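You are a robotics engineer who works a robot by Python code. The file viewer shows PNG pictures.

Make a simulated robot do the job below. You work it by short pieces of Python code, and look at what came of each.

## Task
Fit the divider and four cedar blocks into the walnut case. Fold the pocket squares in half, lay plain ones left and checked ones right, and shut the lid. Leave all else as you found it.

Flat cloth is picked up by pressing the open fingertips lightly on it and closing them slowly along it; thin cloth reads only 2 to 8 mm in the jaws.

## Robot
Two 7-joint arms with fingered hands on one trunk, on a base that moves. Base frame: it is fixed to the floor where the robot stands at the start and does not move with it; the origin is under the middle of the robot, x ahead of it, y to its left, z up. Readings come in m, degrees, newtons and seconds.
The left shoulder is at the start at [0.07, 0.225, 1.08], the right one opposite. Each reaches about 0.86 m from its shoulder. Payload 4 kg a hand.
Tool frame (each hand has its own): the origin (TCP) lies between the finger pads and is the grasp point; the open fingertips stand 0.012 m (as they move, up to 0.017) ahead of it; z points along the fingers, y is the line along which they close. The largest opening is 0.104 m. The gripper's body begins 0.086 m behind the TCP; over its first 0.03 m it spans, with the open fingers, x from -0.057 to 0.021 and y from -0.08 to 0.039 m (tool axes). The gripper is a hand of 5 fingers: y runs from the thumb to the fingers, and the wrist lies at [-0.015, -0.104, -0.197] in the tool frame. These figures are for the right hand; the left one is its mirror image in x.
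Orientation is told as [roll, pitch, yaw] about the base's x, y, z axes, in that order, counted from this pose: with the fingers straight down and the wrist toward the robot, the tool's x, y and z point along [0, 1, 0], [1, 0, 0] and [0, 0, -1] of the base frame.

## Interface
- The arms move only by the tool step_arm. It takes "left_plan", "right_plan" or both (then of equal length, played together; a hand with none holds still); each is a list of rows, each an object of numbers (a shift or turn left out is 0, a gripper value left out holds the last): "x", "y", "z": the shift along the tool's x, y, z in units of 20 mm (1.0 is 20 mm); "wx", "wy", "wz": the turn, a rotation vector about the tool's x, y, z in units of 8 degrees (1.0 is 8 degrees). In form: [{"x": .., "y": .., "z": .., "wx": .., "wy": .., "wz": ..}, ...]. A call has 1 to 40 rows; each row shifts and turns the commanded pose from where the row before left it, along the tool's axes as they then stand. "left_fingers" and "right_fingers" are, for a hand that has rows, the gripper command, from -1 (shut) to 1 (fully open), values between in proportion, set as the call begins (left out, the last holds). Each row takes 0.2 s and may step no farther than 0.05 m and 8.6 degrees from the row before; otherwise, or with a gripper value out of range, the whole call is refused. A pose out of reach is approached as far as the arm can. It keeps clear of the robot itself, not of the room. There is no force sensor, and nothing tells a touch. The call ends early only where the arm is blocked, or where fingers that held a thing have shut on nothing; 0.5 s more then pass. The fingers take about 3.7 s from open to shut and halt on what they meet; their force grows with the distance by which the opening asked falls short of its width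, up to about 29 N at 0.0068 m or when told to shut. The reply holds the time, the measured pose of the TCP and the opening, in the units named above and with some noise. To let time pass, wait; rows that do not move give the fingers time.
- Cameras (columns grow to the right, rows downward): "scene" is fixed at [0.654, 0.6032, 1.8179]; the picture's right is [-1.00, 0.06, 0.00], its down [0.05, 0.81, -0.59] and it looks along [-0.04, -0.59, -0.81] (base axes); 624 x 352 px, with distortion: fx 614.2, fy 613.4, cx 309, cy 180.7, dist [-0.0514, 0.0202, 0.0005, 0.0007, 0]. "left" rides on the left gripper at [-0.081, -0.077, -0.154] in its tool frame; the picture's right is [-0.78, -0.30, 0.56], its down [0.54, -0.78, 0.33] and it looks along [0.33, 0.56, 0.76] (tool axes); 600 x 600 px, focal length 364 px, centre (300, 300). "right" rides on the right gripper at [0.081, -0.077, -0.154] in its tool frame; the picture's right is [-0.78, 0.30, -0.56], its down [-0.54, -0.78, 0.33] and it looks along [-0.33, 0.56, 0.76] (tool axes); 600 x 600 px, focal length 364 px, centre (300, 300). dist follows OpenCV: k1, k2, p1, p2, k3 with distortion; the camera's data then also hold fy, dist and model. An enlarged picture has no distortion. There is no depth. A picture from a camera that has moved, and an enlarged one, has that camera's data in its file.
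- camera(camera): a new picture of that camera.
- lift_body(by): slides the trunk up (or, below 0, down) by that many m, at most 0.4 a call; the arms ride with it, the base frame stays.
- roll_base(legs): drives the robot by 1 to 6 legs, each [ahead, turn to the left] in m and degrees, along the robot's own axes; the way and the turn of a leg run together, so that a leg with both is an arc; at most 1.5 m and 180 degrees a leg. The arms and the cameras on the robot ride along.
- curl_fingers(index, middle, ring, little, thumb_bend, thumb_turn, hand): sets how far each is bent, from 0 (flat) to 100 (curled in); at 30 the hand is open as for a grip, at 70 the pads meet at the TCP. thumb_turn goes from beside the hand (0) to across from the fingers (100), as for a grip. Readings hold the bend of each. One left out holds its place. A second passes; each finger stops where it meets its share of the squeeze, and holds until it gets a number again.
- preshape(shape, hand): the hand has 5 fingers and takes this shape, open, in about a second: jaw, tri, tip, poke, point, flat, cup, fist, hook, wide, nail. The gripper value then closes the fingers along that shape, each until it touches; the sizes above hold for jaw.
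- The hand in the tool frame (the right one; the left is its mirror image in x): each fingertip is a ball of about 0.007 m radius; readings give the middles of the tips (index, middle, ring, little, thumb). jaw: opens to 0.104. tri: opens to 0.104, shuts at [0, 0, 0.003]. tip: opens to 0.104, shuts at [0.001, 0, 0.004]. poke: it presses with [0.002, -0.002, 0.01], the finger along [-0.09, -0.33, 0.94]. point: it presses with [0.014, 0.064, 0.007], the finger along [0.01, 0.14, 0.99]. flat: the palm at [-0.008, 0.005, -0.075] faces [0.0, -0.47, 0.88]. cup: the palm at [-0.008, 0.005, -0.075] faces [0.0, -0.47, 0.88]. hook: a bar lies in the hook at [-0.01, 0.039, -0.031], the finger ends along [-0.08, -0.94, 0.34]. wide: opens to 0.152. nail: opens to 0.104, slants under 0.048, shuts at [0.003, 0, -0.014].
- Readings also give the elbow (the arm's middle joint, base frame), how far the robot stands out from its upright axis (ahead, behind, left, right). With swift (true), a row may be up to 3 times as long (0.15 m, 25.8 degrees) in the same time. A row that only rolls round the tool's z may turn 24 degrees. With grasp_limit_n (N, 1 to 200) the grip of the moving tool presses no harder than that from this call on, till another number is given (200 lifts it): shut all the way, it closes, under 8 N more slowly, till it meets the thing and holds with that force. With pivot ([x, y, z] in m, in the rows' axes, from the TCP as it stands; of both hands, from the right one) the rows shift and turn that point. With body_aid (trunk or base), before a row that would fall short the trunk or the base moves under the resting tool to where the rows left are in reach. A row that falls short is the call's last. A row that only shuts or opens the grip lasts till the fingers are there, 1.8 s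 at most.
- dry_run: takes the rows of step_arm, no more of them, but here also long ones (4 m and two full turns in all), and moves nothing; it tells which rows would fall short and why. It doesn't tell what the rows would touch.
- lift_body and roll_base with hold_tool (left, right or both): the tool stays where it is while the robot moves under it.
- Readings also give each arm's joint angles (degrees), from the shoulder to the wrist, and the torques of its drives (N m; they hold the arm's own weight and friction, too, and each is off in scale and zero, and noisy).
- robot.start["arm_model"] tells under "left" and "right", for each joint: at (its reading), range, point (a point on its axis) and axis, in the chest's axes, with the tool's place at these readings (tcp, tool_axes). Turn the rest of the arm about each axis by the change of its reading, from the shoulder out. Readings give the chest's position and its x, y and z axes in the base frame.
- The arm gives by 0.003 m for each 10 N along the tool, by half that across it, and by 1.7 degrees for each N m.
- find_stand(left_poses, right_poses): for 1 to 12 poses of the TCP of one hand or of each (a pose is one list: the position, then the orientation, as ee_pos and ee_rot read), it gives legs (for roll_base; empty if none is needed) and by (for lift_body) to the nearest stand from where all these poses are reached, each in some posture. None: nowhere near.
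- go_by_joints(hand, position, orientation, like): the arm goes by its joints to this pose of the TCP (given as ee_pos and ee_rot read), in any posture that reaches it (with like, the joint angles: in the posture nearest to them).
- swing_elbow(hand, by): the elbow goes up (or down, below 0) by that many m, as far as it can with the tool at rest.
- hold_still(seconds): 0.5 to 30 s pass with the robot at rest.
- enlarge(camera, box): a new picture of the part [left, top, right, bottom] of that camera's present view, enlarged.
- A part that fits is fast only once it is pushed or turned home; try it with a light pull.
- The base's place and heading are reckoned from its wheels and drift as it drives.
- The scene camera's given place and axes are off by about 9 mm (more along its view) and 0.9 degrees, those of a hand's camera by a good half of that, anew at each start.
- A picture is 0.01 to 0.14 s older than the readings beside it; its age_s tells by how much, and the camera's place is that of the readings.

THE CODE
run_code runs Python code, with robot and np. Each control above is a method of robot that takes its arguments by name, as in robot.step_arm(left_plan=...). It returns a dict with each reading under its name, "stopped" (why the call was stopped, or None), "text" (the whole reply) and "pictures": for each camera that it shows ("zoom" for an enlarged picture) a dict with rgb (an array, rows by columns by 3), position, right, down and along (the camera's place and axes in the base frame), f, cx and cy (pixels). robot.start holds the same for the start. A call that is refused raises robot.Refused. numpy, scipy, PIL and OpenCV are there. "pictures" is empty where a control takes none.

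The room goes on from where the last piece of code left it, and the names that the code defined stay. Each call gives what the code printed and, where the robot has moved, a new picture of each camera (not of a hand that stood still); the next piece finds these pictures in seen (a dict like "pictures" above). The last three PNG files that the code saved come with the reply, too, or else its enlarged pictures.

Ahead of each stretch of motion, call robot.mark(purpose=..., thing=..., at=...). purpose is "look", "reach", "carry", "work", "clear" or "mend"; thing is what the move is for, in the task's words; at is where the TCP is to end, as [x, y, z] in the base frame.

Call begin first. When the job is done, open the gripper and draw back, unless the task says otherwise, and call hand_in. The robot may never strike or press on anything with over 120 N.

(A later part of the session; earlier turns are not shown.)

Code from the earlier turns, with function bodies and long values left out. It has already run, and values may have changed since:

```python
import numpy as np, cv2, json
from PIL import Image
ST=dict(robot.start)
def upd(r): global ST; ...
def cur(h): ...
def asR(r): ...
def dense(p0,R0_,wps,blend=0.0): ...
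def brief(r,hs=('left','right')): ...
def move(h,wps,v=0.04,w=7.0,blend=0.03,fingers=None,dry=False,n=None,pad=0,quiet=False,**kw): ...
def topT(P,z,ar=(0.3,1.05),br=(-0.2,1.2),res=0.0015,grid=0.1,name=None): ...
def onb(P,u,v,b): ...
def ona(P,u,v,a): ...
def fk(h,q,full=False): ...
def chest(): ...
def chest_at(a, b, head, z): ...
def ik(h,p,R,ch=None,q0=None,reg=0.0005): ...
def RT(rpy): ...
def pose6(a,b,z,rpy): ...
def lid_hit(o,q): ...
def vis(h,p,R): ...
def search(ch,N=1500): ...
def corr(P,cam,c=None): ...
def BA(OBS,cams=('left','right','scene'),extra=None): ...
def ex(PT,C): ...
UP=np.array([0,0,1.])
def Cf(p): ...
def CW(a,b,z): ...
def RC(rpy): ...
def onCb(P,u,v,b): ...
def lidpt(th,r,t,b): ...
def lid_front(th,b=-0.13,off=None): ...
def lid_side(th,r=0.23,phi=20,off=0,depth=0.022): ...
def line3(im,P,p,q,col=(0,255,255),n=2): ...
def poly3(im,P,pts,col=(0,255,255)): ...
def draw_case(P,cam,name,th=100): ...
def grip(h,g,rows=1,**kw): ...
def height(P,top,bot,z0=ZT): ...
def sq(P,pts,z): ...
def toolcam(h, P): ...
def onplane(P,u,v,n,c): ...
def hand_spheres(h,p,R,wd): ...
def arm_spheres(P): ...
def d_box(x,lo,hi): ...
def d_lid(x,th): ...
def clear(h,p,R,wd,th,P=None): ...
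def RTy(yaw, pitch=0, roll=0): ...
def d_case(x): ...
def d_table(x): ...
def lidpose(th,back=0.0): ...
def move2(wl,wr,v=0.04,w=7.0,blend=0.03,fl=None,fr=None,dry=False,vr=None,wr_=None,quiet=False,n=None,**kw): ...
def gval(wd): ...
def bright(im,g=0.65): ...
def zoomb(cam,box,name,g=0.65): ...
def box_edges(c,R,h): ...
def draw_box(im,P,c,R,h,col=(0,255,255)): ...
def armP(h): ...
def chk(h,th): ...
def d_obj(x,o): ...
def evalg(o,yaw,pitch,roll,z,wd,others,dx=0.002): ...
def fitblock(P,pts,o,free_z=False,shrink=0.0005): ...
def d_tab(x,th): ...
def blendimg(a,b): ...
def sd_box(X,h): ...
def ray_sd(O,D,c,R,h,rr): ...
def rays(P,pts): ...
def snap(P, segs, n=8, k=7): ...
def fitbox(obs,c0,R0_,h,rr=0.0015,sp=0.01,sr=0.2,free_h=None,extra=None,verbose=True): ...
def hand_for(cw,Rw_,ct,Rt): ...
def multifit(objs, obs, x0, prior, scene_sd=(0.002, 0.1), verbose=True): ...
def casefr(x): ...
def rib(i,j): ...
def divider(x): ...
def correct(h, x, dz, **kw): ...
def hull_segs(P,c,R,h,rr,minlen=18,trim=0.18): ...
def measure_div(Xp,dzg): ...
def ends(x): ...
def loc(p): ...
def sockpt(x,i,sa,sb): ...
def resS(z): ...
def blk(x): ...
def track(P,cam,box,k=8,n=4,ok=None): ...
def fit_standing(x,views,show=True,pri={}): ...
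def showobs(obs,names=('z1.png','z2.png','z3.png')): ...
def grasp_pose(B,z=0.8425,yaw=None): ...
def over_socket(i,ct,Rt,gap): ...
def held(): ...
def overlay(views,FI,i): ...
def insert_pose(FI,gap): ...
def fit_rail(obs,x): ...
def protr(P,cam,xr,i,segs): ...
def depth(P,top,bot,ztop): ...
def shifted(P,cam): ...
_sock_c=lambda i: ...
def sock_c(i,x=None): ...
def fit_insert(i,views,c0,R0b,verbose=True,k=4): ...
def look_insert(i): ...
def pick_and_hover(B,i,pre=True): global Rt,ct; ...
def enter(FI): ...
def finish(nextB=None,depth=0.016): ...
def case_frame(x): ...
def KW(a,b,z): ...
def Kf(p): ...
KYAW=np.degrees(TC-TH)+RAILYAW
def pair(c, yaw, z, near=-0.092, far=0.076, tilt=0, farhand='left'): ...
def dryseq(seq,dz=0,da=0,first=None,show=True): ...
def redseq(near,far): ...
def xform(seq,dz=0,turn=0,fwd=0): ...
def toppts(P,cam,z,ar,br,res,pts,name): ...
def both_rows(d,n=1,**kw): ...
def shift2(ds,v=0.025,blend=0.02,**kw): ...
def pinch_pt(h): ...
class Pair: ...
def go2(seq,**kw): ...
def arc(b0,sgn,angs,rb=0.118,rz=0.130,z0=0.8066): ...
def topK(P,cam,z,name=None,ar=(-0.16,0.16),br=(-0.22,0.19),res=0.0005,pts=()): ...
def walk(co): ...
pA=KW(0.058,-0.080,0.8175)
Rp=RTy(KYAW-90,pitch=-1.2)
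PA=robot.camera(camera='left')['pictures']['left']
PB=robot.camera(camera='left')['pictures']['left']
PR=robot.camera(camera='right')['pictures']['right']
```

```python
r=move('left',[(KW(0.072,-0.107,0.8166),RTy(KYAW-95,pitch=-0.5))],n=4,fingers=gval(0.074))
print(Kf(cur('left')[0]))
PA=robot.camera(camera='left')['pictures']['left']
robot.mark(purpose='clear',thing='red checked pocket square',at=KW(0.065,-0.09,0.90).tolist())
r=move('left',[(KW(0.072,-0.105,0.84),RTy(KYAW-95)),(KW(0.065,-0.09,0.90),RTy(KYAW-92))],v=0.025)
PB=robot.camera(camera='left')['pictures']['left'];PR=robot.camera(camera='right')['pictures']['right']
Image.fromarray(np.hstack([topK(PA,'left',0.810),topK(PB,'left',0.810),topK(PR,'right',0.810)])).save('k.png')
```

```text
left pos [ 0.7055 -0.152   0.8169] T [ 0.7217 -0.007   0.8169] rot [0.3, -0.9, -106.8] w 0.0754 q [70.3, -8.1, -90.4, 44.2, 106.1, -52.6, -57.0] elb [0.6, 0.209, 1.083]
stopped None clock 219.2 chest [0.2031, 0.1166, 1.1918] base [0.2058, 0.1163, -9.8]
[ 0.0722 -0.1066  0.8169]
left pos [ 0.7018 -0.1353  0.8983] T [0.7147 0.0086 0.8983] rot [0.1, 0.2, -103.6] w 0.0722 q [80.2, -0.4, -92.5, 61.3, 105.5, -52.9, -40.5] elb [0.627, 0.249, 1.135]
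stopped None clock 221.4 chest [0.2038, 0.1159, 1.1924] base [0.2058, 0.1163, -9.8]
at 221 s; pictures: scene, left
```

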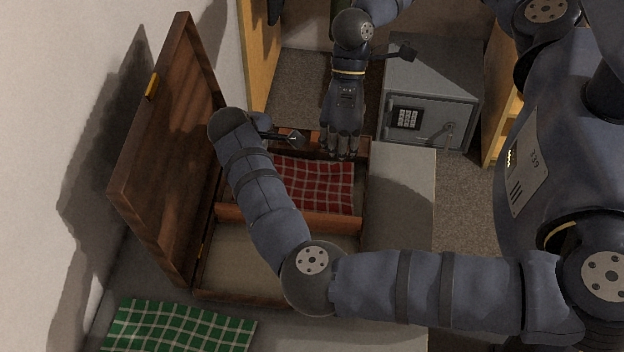

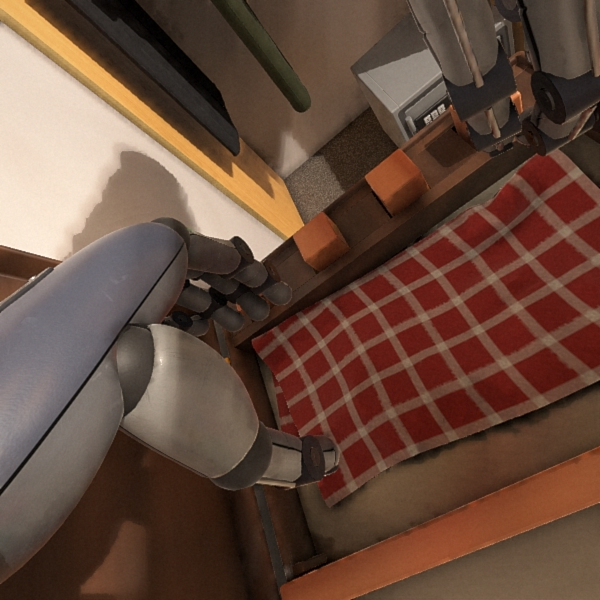

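View k.png

```text
The path k.png is not an absolute path, it should start with `/`. Maybe you meant /k.png?
```

```python
Image.fromarray(np.hstack([topK(PB,'left',0.810),topK(PR,'right',0.810)])).save('k2.png')
zoomb('left',[220,320,420,520],'z2.png',0.6)
zoomb('right',[290,370,470,550],'z1.png',0.6)
```

```text
at 221 s; pictures: k2.png, z2.png, z1.png
```

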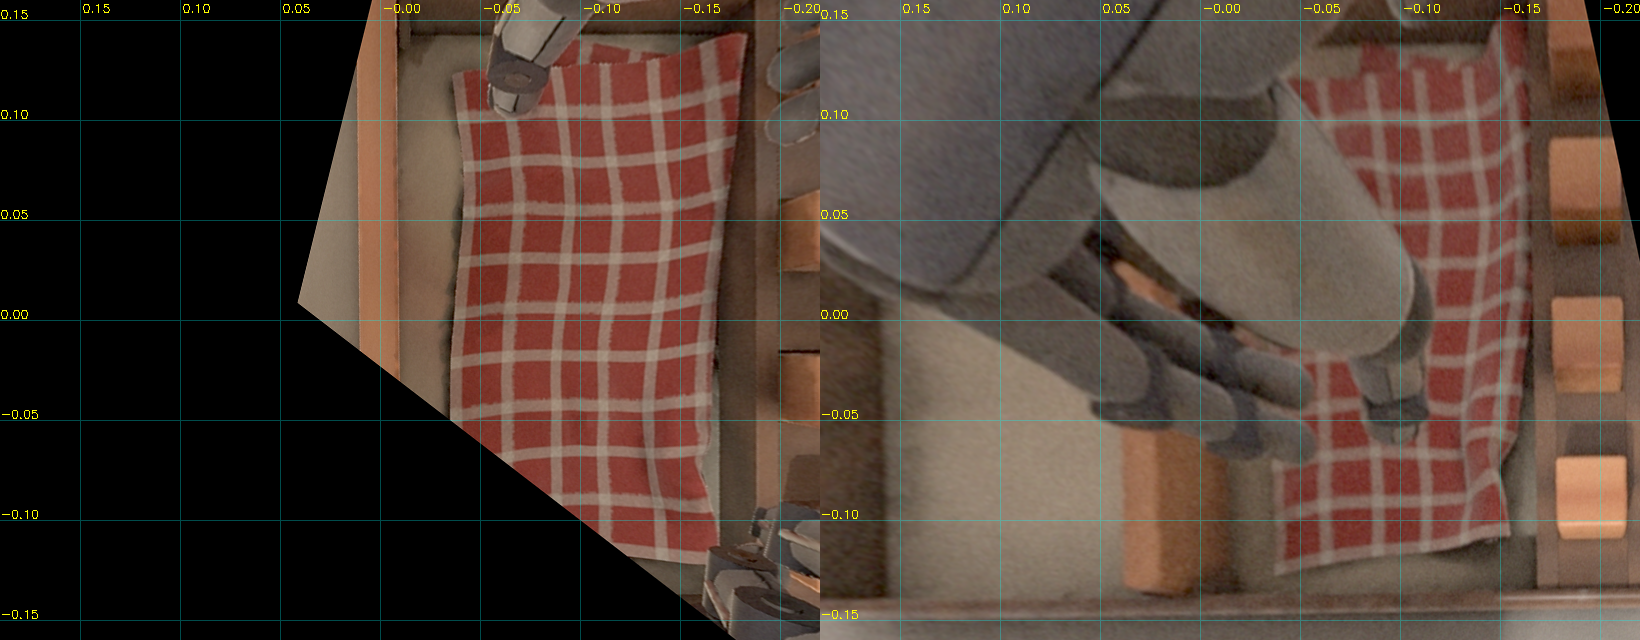

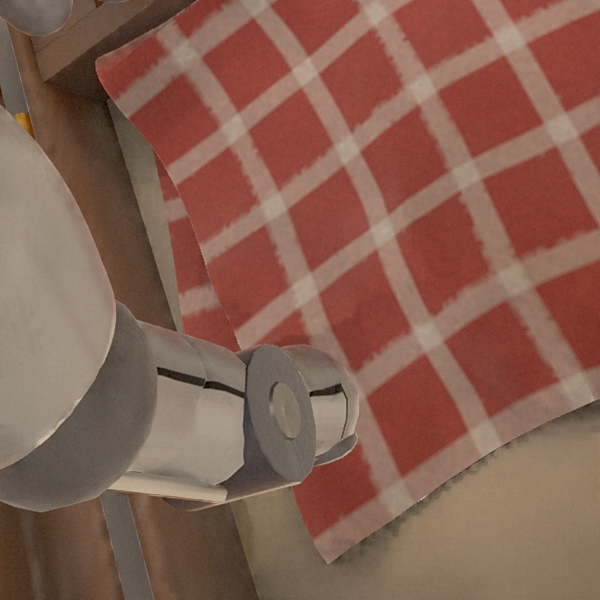

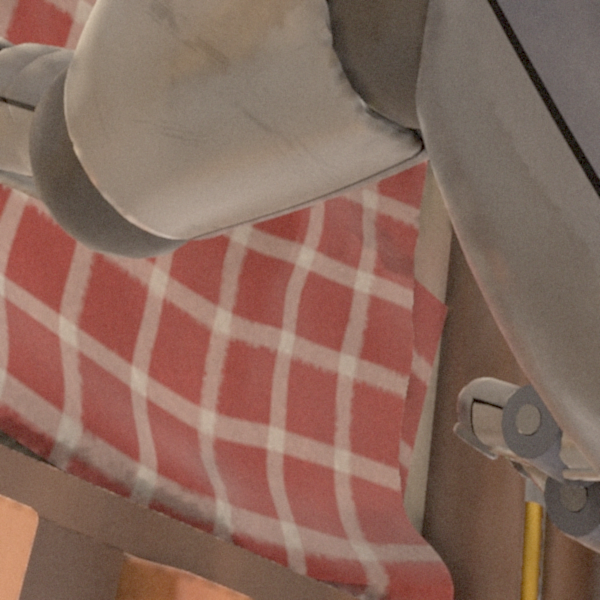

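```python
robot.mark(purpose='mend',thing='red checked pocket square: even out the fold',at=KW(0.075,-0.105,0.817).tolist())
r=upd(robot.curl_fingers(index=62,middle=62,ring=62,little=75,thumb_bend=30,hand='left'))
print(ST['left_fingertips'],{k:v for k,v in ST.items() if 'bend' in k or 'curl' in k},ST['left_gripper_width'])
```

```text
[[-0.0073, 0.0245, 0.0044], [0.0122, 0.029, 0.0041], [0.0282, 0.0267, 0.0013], [0.0449, 0.0265, -0.0093], [0.0037, -0.059, 0.0021]] {'left_bend': [56.0, 52.0, 55.0, 54.0, 30.0, 99.0], 'right_bend': [64.0, 64.0, 64.0, 64.0, 64.0, 100.0]} 0.0694
at 223 s; pictures: scene
```

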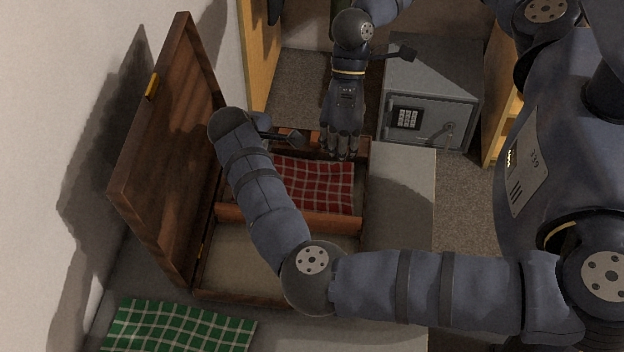

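```python
r=robot.camera(camera='left');print(r['text'][:600]);upd(r)
print(ST['left_fingertips'],ST['left_bend'])
Image.fromarray(bright(r['pictures']['left']['rgb'],0.6)).save('h.png')
```

```text
taken
[[-0.0073, 0.0245, 0.0044], [0.0122, 0.029, 0.0041], [0.0282, 0.0267, 0.0013], [0.0449, 0.0265, -0.0093], [0.0037, -0.059, 0.0021]] [56.0, 52.0, 55.0, 54.0, 30.0, 99.0]
at 223 s; pictures: h.png
```

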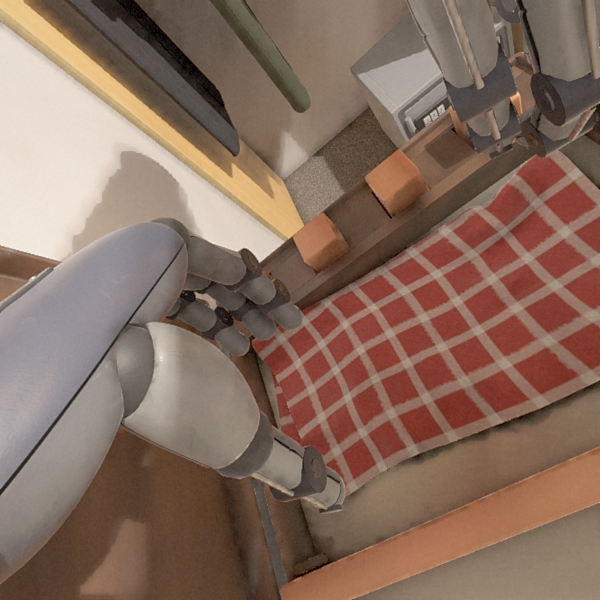

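```python
def thumbpose(h,ka,kb,z,yaw,pitch):
    Rr_=RTy(yaw,pitch=pitch);t_=np.array(ST[h+'_fingertips'][4])
    return KW(ka,kb,z)-Rr_@t_,Rr_
w0=thumbpose('left',0.092,-0.048,0.835,KYAW-99,-1.9)
w1=thumbpose('left',0.092,-0.048,0.8132,KYAW-99,-1.9)
r=move('left',[w0,w1],v=0.02,blend=0.01)
print(ST['left_fingertips'],ST['left_bend'])
p_,R_=cur('left');print(np.round([Kf(p_+R_@np.array(t_)) for t_ in ST['left_fingertips']],4))
PA=robot.camera(camera='left')['pictures']['left']
Image.fromarray(topK(PA,'left',0.810)).save('k.png')
```

```text
left pos [ 0.7121 -0.1523  0.8176] T [ 0.7282 -0.006   0.8176] rot [-0.1, -2.2, -110.5] w 0.0623 q [69.4, -10.6, -87.0, 37.2, 108.4, -57.1, -66.0] elb [0.593, 0.196, 1.081]
stopped None clock 224.3 chest [0.2034, 0.116, 1.1924] base [0.2058, 0.1163, -9.8]
[[-0.0056, 0.0187, 0.0037], [0.0114, 0.018, 0.0042], [0.0283, 0.0177, -0.0001], [0.0407, 0.007, -0.0129], [0.0037, -0.059, 0.0021]] [62.0, 62.0, 62.0, 71.0, 33.0, 99.0]
[[ 0.0703 -0.1233  0.8146]
 [ 0.0872 -0.1252  0.8141]
 [ 0.104  -0.1273  0.8183]
 [ 0.118  -0.1182  0.8307]
 [ 0.0914 -0.0479  0.8132]]
at 224 s; pictures: scene, left, k.png
```

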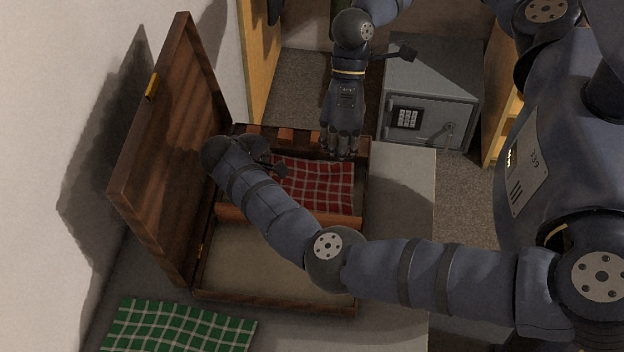

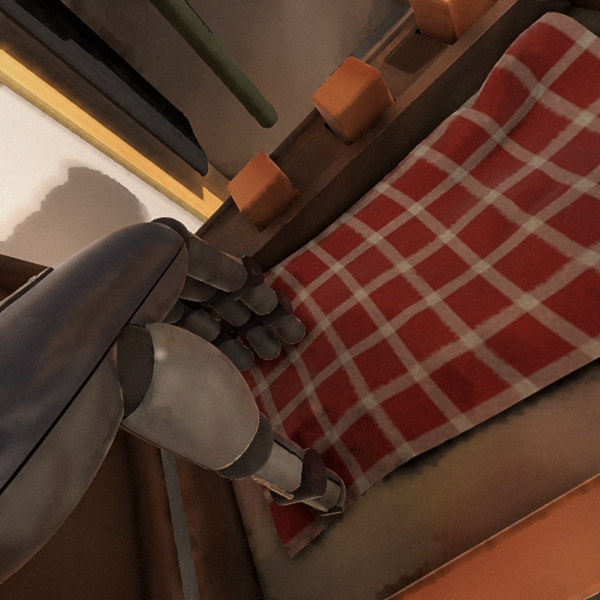

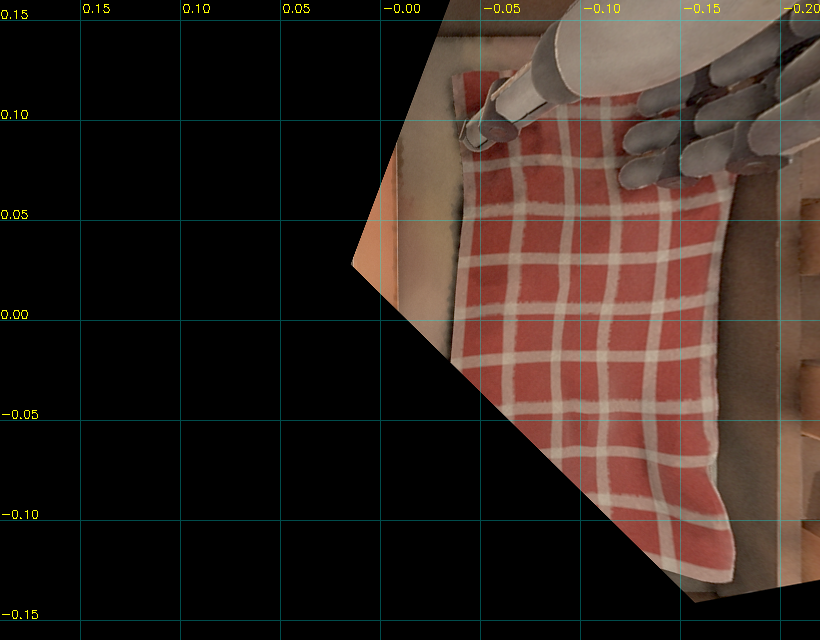

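```python
w2=thumbpose('left',0.083,-0.024,0.8124,KYAW-93.5,-1.5)
w15=thumbpose('left',0.091,-0.046,0.8124,KYAW-98.5,-1.5)
r=move('left',[w15,w2],n=6,blend=0.002)
p_,R_=cur('left');print(np.round([Kf(p_+R_@np.array(t_)) for t_ in ST['left_fingertips']],4))
PB=robot.camera(camera='left')['pictures']['left'];PR=robot.camera(camera='right')['pictures']['right']
Image.fromarray(np.hstack([topK(PB,'left',0.810),topK(PR,'right',0.810)])).save('k.png')
```

```text
left pos [ 0.714  -0.1294  0.8171] T [0.7254 0.0168 0.8171] rot [0.2, -1.6, -105.2] w 0.0622 q [70.6, -3.0, -91.3, 49.8, 106.7, -50.8, -55.3] elb [0.61, 0.237, 1.084]
stopped None clock 226.0 chest [0.2033, 0.1161, 1.1932] base [0.2058, 0.1163, -9.8]
[[ 0.0692 -0.1012  0.8139]
 [ 0.0862 -0.1015  0.8134]
 [ 0.1031 -0.1021  0.8178]
 [ 0.1144 -0.0844  0.8357]
 [ 0.0833 -0.0241  0.8134]]
at 226 s; pictures: scene, left, k.png
```

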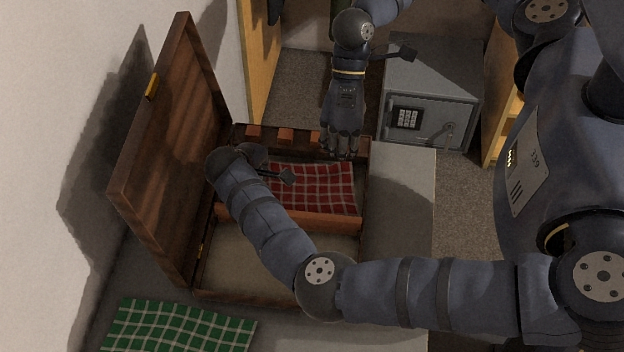

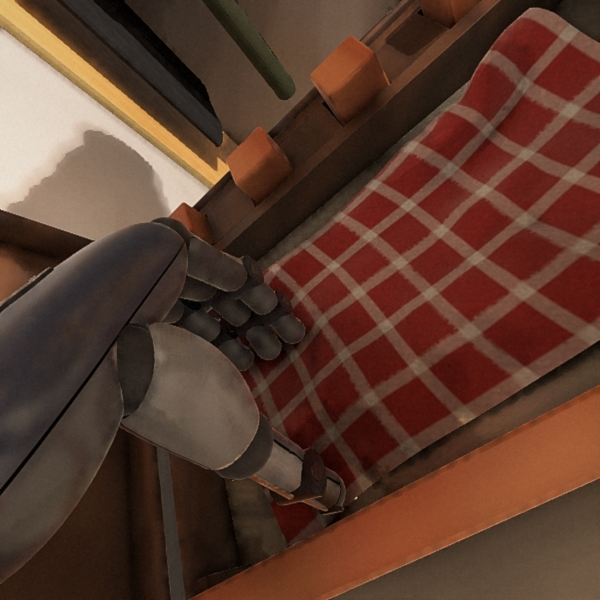

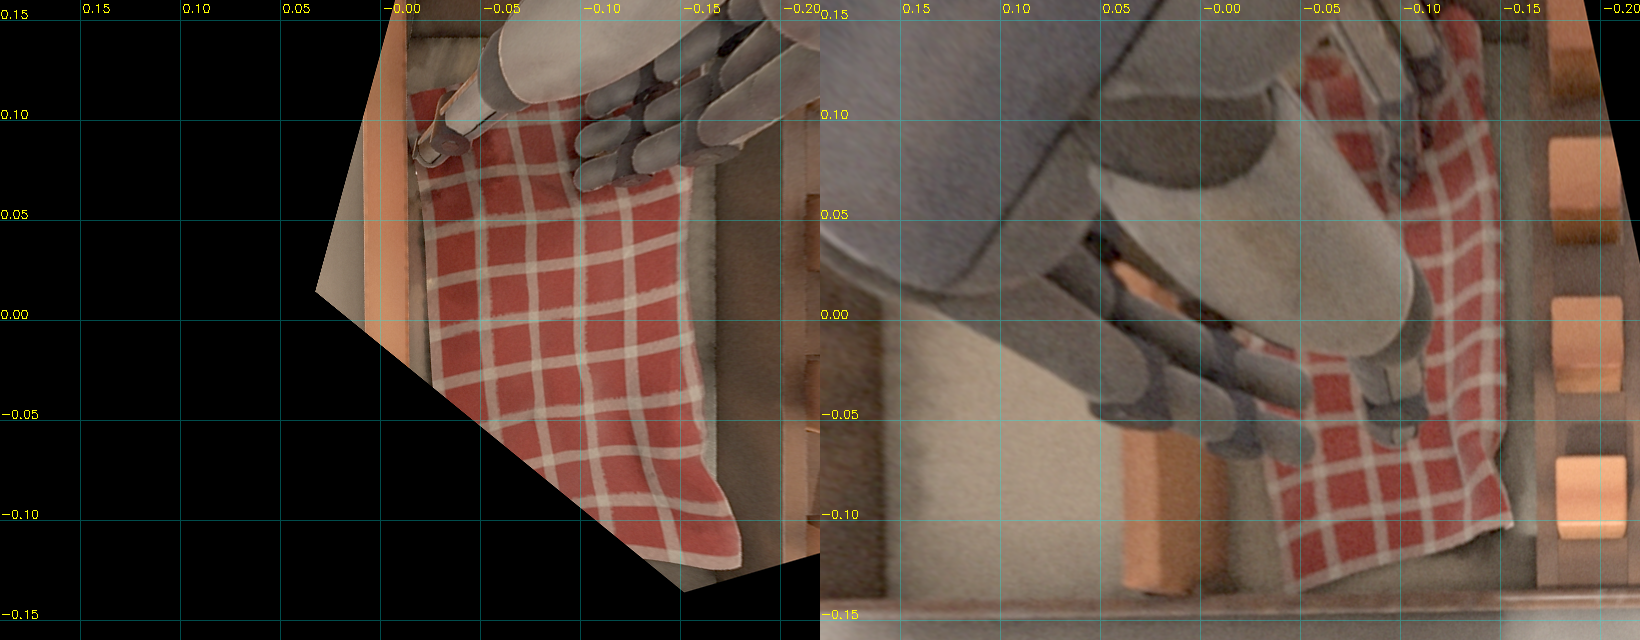

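```python
ws=[thumbpose('left',0.0835,-0.026,0.8124,KYAW-93.5,-6),thumbpose('left',0.093,-0.047,0.8124,KYAW-98,-8)]
r=move('left',ws,n=9,blend=0.002,v=0.004,w=2)
p_,R_=cur('left');print(np.round([Kf(p_+R_@np.array(t_)) for t_ in ST['left_fingertips']],4))
PB=robot.camera(camera='left')['pictures']['left'];PR=robot.camera(camera='right')['pictures']['right']
Image.fromarray(np.hstack([topK(PB,'left',0.810),topK(PR,'right',0.810)])).save('k.png')
zoomb('right',[290,370,470,550],'z1.png',0.6)
```

```text
left pos [ 0.715  -0.1507  0.822 ] T [ 0.7307 -0.0039  0.822 ] rot [0.0, -7.6, -109.5] w 0.0612 q [67.9, -7.4, -84.7, 39.9, 111.4, -55.1, -68.8] elb [0.597, 0.213, 1.073]
stopped None clock 228.3 chest [0.2031, 0.1164, 1.1932] base [0.2058, 0.1163, -9.8]
[[ 0.0731 -0.1215  0.8208]
 [ 0.0901 -0.1232  0.8202]
 [ 0.1069 -0.1246  0.8244]
 [ 0.1196 -0.1049  0.8408]
 [ 0.0936 -0.0469  0.8124]]
at 230 s; pictures: scene, left, k.png, z1.png
```

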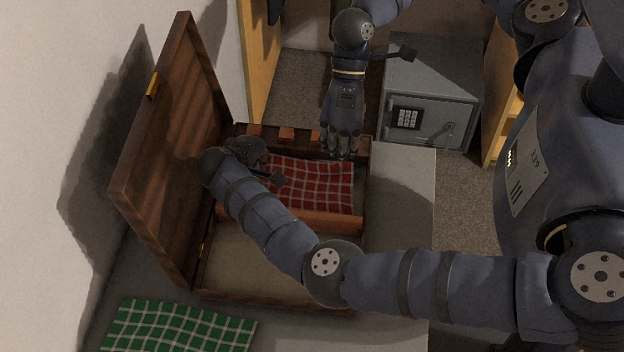

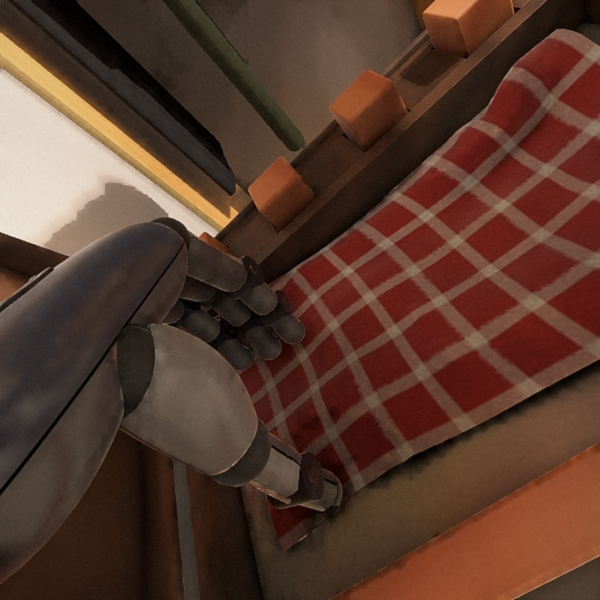

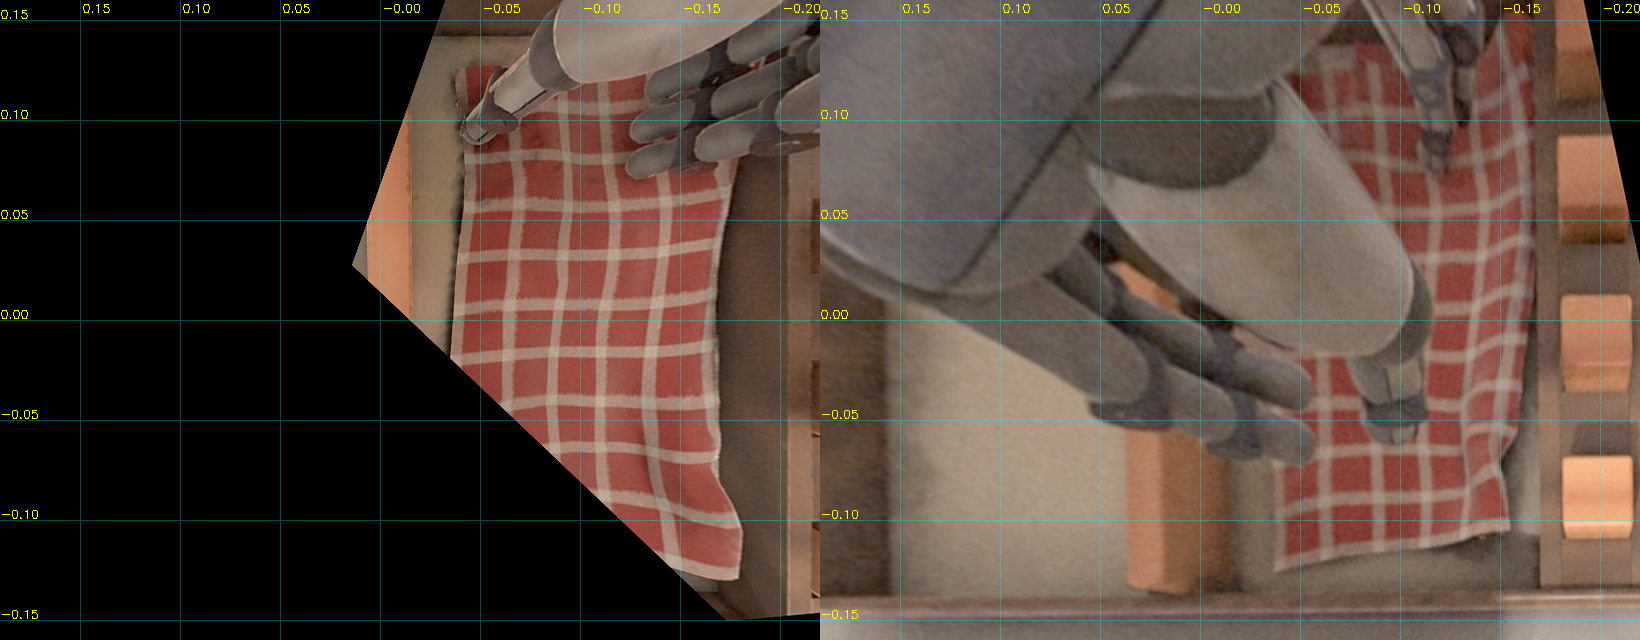

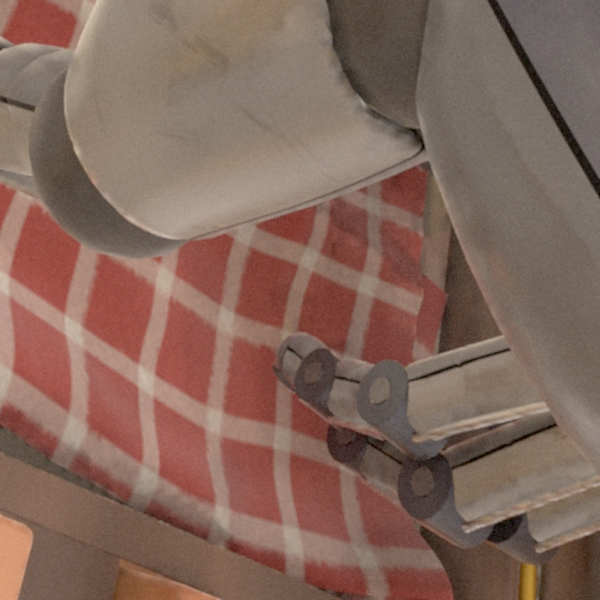

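```python
ws=[thumbpose('left',0.098,-0.065,0.8130,KYAW-98,-12)]
r=move('left',ws,n=6)
p_,R_=cur('left');print(np.round([Kf(p_+R_@np.array(t_)) for t_ in ST['left_fingertips']],4))
PB=robot.camera(camera='left')['pictures']['left'];PR=robot.camera(camera='right')['pictures']['right']
Image.fromarray(np.hstack([topK(PB,'left',0.810),topK(PR,'right',0.810)])).save('k.png')
zoomb('right',[290,370,470,550],'z1.png',0.6)
```

```text
left pos [ 0.7155 -0.1683  0.8264] T [ 0.7347 -0.021   0.8264] rot [-0.4, -11.8, -109.5] w 0.0623 q [66.7, -10.9, -80.7, 33.1, 114.0, -56.5, -74.8] elb [0.588, 0.195, 1.069]
stopped None clock 236.6 chest [0.2033, 0.1162, 1.1931] base [0.2058, 0.1163, -9.8]
[[ 0.0772 -0.1386  0.8266]
 [ 0.0941 -0.1404  0.8259]
 [ 0.111  -0.1415  0.8299]
 [ 0.124  -0.1207  0.8446]
 [ 0.0961 -0.0648  0.8135]]
at 239 s; pictures: scene, left, k.png, z1.png
```

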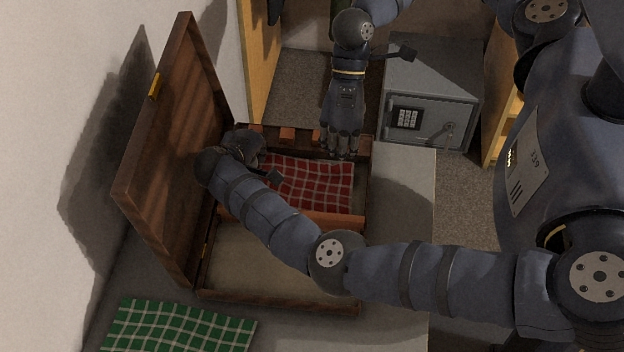

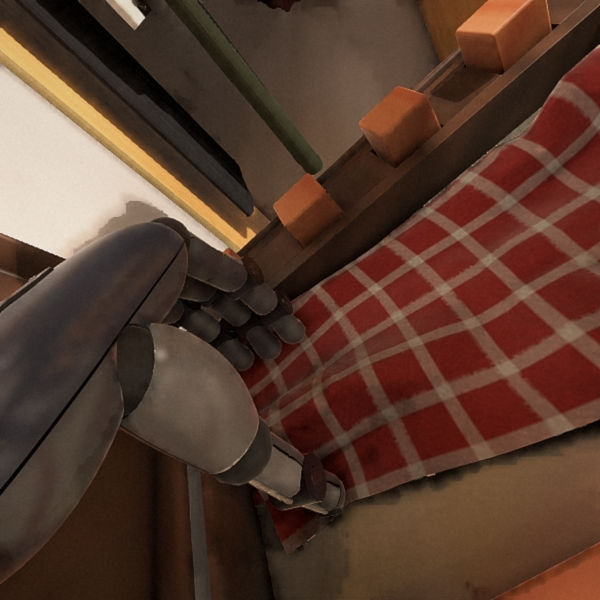

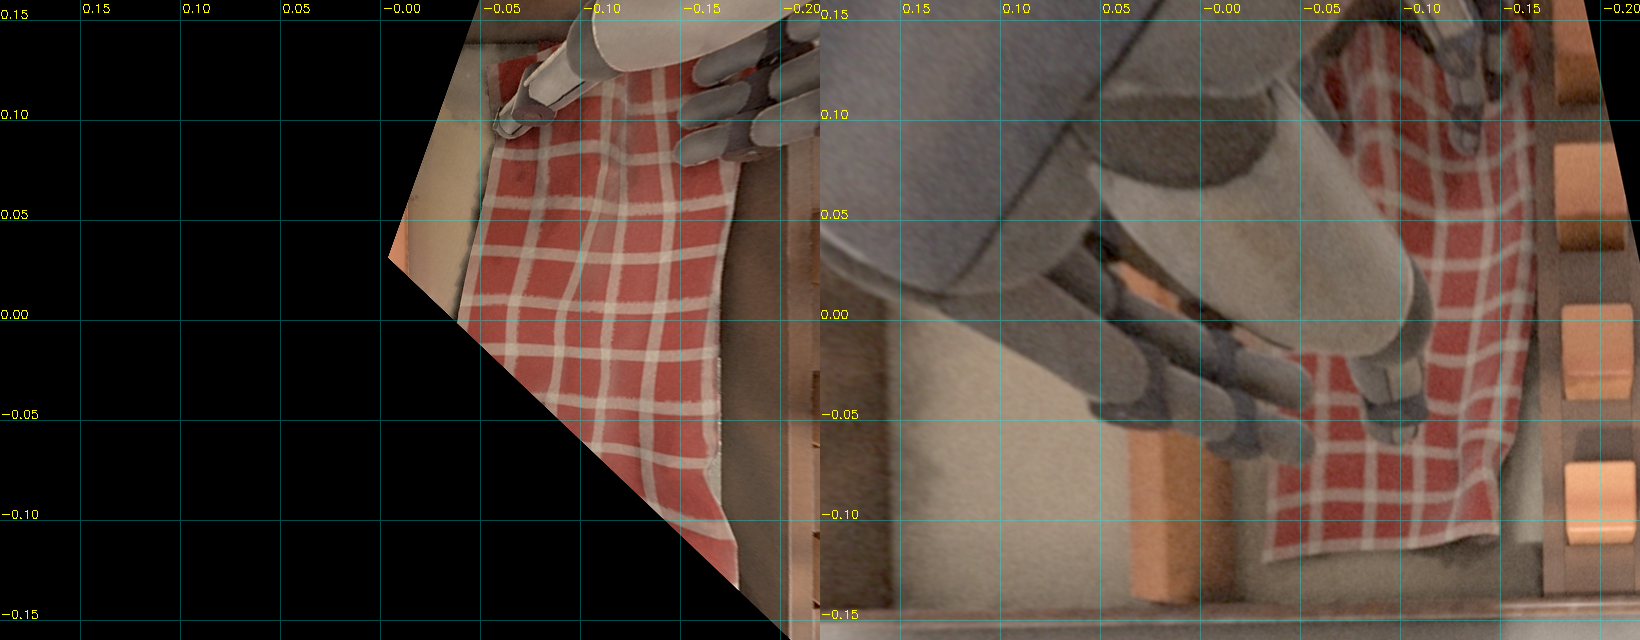

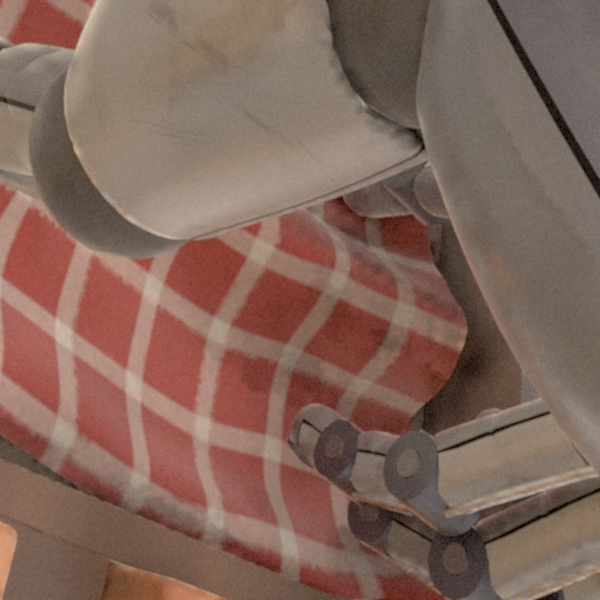

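```python
p_,R_=cur('left')
r=move('left',[(p_+UP*0.035,R_)],n=3,quiet=True)
r=move('left',[(KW(0.078,-0.085,0.868),RTy(KYAW-94,pitch=-2))],n=7,fingers=gval(0.028))
p_,R_=cur('left');print(np.round([Kf(p_+R_@np.array(t_)) for t_ in ST['left_fingertips']],4))
PB=robot.camera(camera='left')['pictures']['left'];PR=robot.camera(camera='right')['pictures']['right']
Image.fromarray(np.hstack([topK(PB,'left',0.810),topK(PR,'right',0.810)])).save('k.png')
zoomb('right',[290,370,470,550],'z1.png',0.6)
```

```text
left pos [ 0.7161 -0.1308  0.8677] T [0.7278 0.0159 0.8677] rot [-0.2, -2.0, -106.0] w 0.026 q [75.3, -1.4, -89.7, 54.2, 107.5, -54.2, -51.5] elb [0.62, 0.244, 1.109]
stopped None clock 246.1 chest [0.2037, 0.1162, 1.1921] base [0.2058, 0.1163, -9.8]
[[ 0.0703 -0.1048  0.8638]
 [ 0.0874 -0.1059  0.8641]
 [ 0.1054 -0.1072  0.8685]
 [ 0.1186 -0.1101  0.8802]
 [ 0.0793 -0.0629  0.863 ]]
at 246 s; pictures: scene, left, k.png, z1.png
```

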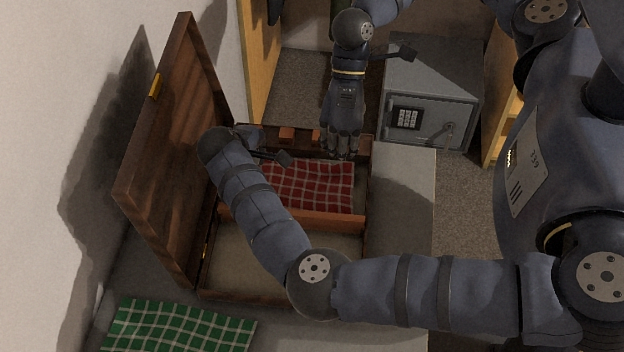

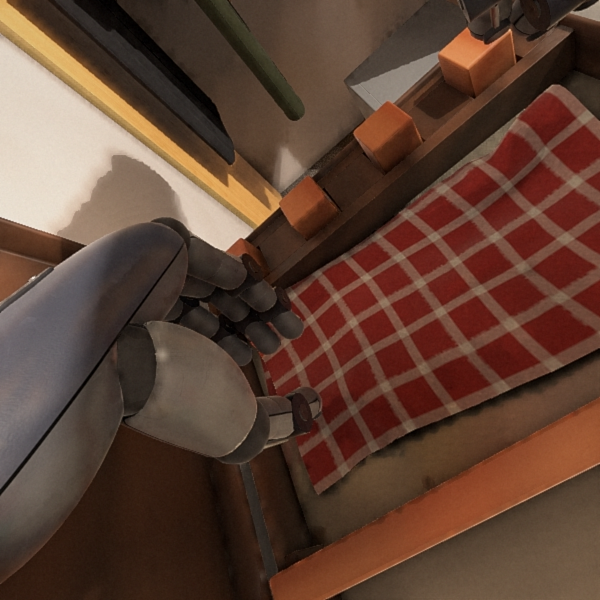

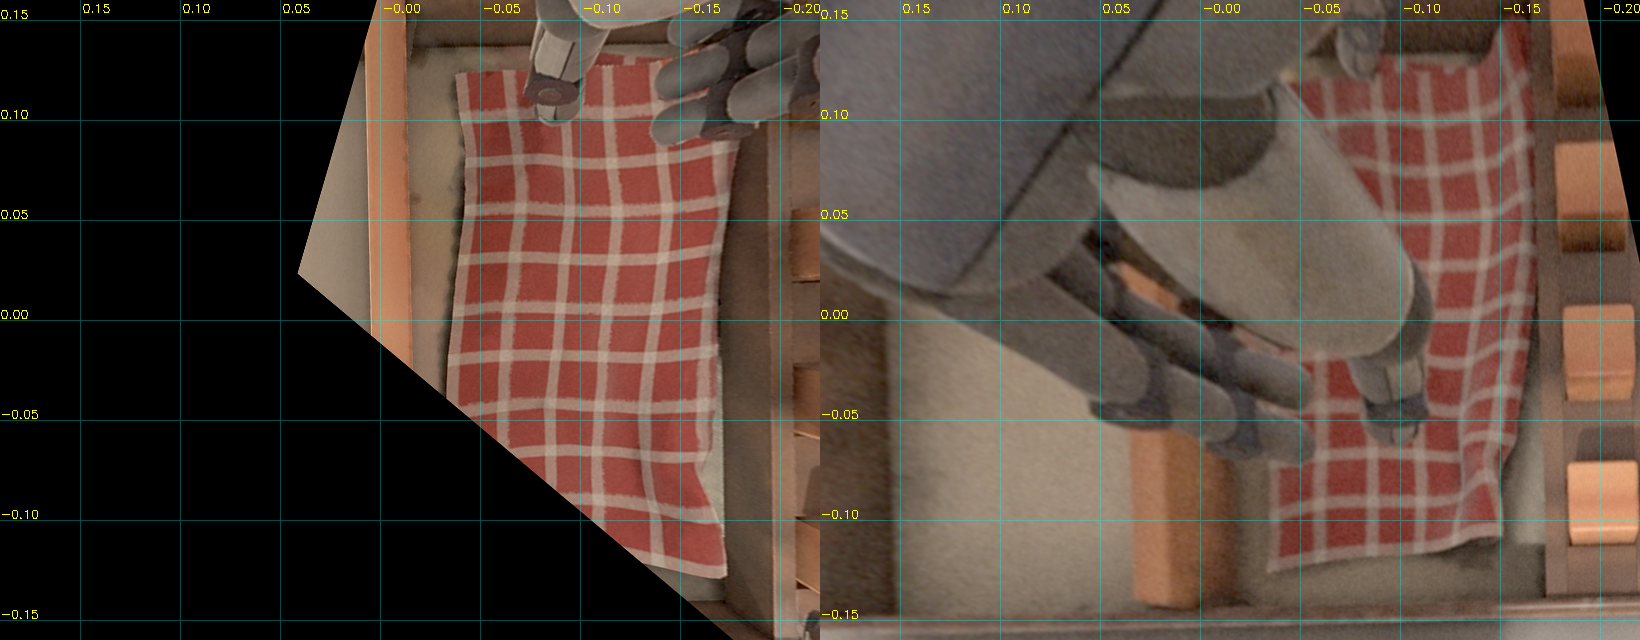

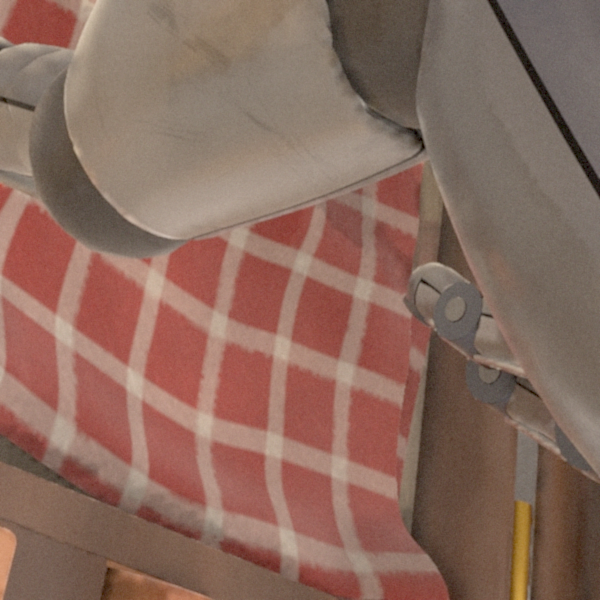

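```python
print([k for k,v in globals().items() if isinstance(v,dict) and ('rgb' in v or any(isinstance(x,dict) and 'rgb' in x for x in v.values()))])
sp=robot.start['pictures']
Image.fromarray(np.hstack([bright(sp['left']['rgb'],0.7),bright(sp['right']['rgb'],0.7)])).save('h.png')
print({k:v for k,v in ST.items() if k not in('text',)})
```

```text
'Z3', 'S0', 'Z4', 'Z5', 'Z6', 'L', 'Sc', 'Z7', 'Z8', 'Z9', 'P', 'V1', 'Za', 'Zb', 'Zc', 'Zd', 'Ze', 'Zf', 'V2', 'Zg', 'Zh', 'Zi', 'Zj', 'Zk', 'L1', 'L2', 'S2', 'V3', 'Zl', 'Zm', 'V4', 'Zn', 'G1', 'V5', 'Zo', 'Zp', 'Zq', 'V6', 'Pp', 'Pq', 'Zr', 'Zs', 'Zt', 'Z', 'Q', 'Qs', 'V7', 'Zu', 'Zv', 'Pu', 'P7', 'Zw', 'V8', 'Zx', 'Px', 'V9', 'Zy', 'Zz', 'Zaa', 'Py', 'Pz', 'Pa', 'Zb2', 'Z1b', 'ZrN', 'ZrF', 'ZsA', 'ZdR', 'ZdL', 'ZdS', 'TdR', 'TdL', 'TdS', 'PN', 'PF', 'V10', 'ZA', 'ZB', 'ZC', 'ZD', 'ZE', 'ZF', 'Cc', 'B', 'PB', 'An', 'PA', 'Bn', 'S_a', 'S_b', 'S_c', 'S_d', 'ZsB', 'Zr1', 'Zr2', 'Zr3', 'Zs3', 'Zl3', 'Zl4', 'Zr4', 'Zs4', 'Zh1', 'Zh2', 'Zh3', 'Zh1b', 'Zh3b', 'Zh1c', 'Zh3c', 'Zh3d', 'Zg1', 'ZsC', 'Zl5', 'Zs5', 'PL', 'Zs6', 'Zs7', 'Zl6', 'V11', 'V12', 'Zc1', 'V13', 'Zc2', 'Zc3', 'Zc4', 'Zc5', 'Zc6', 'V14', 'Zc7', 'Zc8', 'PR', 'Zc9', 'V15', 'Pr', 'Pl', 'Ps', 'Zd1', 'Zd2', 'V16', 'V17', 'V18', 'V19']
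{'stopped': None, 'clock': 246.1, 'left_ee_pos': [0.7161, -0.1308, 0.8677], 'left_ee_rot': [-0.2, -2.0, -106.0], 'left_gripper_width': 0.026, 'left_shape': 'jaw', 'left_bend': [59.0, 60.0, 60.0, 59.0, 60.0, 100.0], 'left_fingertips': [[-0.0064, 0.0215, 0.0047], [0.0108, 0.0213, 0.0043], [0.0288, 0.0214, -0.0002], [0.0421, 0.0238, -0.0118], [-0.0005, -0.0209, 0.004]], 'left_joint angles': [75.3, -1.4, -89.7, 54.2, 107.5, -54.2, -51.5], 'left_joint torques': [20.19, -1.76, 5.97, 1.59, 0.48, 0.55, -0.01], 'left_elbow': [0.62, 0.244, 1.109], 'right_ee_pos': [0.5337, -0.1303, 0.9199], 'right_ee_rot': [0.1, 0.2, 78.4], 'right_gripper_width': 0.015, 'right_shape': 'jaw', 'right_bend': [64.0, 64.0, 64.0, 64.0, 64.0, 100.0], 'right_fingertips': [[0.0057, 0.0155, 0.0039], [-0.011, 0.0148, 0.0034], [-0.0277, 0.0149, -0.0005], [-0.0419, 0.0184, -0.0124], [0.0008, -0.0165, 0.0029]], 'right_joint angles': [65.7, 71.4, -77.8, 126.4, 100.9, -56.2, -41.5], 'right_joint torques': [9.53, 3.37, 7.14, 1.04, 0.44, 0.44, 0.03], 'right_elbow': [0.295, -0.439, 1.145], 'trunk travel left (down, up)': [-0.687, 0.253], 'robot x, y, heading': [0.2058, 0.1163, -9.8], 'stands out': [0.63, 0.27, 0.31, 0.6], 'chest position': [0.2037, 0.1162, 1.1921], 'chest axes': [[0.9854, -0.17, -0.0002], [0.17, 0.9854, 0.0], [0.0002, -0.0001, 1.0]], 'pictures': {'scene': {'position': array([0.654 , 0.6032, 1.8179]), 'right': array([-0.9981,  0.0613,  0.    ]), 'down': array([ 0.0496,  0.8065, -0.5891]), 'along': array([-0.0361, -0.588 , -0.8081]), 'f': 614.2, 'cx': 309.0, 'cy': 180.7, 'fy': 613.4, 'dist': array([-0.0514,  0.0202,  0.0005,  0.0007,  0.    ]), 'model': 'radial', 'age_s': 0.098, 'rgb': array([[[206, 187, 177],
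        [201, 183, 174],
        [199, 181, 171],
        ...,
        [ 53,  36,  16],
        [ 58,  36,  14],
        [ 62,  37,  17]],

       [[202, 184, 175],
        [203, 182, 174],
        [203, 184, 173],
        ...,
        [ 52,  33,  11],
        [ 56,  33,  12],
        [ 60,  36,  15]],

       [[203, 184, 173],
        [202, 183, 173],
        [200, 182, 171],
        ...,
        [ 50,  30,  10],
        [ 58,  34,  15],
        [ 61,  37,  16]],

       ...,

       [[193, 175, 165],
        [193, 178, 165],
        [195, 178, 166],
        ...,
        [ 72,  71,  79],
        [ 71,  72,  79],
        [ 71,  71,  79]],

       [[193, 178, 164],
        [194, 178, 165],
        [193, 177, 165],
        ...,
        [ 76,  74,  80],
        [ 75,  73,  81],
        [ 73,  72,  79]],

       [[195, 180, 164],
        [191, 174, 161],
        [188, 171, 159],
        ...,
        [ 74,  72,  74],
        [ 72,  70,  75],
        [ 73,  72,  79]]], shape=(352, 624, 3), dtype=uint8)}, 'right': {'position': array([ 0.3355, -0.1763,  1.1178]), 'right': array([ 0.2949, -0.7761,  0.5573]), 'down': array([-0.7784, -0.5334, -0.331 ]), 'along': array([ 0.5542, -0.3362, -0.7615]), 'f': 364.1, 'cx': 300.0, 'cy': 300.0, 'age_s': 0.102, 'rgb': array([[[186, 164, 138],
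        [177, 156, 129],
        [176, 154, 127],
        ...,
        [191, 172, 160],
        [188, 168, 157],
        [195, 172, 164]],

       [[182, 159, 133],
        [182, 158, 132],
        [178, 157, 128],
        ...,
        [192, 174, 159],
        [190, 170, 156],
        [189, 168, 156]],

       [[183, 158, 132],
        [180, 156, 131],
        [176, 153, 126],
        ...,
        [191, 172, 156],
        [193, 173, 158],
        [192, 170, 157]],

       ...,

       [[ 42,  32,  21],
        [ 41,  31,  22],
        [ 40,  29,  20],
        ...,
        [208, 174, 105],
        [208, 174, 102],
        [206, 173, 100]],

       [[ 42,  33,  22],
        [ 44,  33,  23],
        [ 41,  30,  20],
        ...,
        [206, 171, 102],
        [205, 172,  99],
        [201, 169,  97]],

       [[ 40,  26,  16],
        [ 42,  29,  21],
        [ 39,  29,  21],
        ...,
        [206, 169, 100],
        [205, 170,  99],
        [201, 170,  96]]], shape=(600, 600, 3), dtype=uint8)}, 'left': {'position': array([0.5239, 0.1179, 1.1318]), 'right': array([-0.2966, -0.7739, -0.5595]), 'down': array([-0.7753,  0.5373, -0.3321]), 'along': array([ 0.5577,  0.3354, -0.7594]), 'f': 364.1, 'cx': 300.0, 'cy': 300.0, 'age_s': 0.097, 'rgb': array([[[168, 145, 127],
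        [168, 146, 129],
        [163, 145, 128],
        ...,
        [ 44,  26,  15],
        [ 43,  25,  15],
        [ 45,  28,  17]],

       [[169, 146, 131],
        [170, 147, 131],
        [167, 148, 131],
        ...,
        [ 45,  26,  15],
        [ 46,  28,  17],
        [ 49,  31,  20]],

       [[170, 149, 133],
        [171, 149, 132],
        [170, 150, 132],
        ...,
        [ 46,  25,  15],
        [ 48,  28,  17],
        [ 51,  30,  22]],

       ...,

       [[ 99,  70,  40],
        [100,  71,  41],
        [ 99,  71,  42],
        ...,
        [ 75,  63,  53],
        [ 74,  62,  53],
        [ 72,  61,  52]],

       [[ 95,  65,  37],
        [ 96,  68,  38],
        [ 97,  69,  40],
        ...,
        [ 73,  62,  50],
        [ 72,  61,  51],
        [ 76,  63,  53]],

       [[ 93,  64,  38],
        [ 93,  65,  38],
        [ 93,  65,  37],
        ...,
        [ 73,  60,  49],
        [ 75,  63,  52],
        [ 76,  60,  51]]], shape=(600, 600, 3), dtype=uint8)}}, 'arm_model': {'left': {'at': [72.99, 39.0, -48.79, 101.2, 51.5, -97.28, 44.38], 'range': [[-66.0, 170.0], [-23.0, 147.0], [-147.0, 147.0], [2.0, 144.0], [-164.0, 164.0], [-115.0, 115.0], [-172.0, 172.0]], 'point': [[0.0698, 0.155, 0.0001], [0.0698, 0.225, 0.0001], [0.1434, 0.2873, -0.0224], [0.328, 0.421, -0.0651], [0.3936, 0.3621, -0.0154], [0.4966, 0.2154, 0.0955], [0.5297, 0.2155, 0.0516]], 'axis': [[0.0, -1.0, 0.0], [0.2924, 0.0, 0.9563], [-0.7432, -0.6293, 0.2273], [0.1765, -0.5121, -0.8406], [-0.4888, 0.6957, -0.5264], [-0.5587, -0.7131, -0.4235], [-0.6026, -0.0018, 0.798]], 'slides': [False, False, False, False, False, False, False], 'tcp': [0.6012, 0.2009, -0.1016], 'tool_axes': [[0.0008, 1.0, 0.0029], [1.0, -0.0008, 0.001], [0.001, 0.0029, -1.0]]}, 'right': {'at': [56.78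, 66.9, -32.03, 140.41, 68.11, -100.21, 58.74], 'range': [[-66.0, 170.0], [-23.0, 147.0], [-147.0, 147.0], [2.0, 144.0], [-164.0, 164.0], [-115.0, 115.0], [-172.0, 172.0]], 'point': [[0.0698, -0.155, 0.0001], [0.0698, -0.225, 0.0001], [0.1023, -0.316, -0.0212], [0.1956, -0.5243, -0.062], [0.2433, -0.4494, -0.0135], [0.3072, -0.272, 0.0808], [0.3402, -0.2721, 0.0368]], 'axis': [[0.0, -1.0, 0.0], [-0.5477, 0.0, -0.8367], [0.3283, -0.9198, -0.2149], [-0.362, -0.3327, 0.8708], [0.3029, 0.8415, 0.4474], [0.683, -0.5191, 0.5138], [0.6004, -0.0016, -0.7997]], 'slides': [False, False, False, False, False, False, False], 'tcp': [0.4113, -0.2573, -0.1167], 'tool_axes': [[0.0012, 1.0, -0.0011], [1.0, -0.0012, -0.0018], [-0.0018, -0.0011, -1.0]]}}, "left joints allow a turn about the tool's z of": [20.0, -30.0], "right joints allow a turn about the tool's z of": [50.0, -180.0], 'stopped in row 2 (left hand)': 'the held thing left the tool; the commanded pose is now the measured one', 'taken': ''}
at 246 s; pictures: h.png
```

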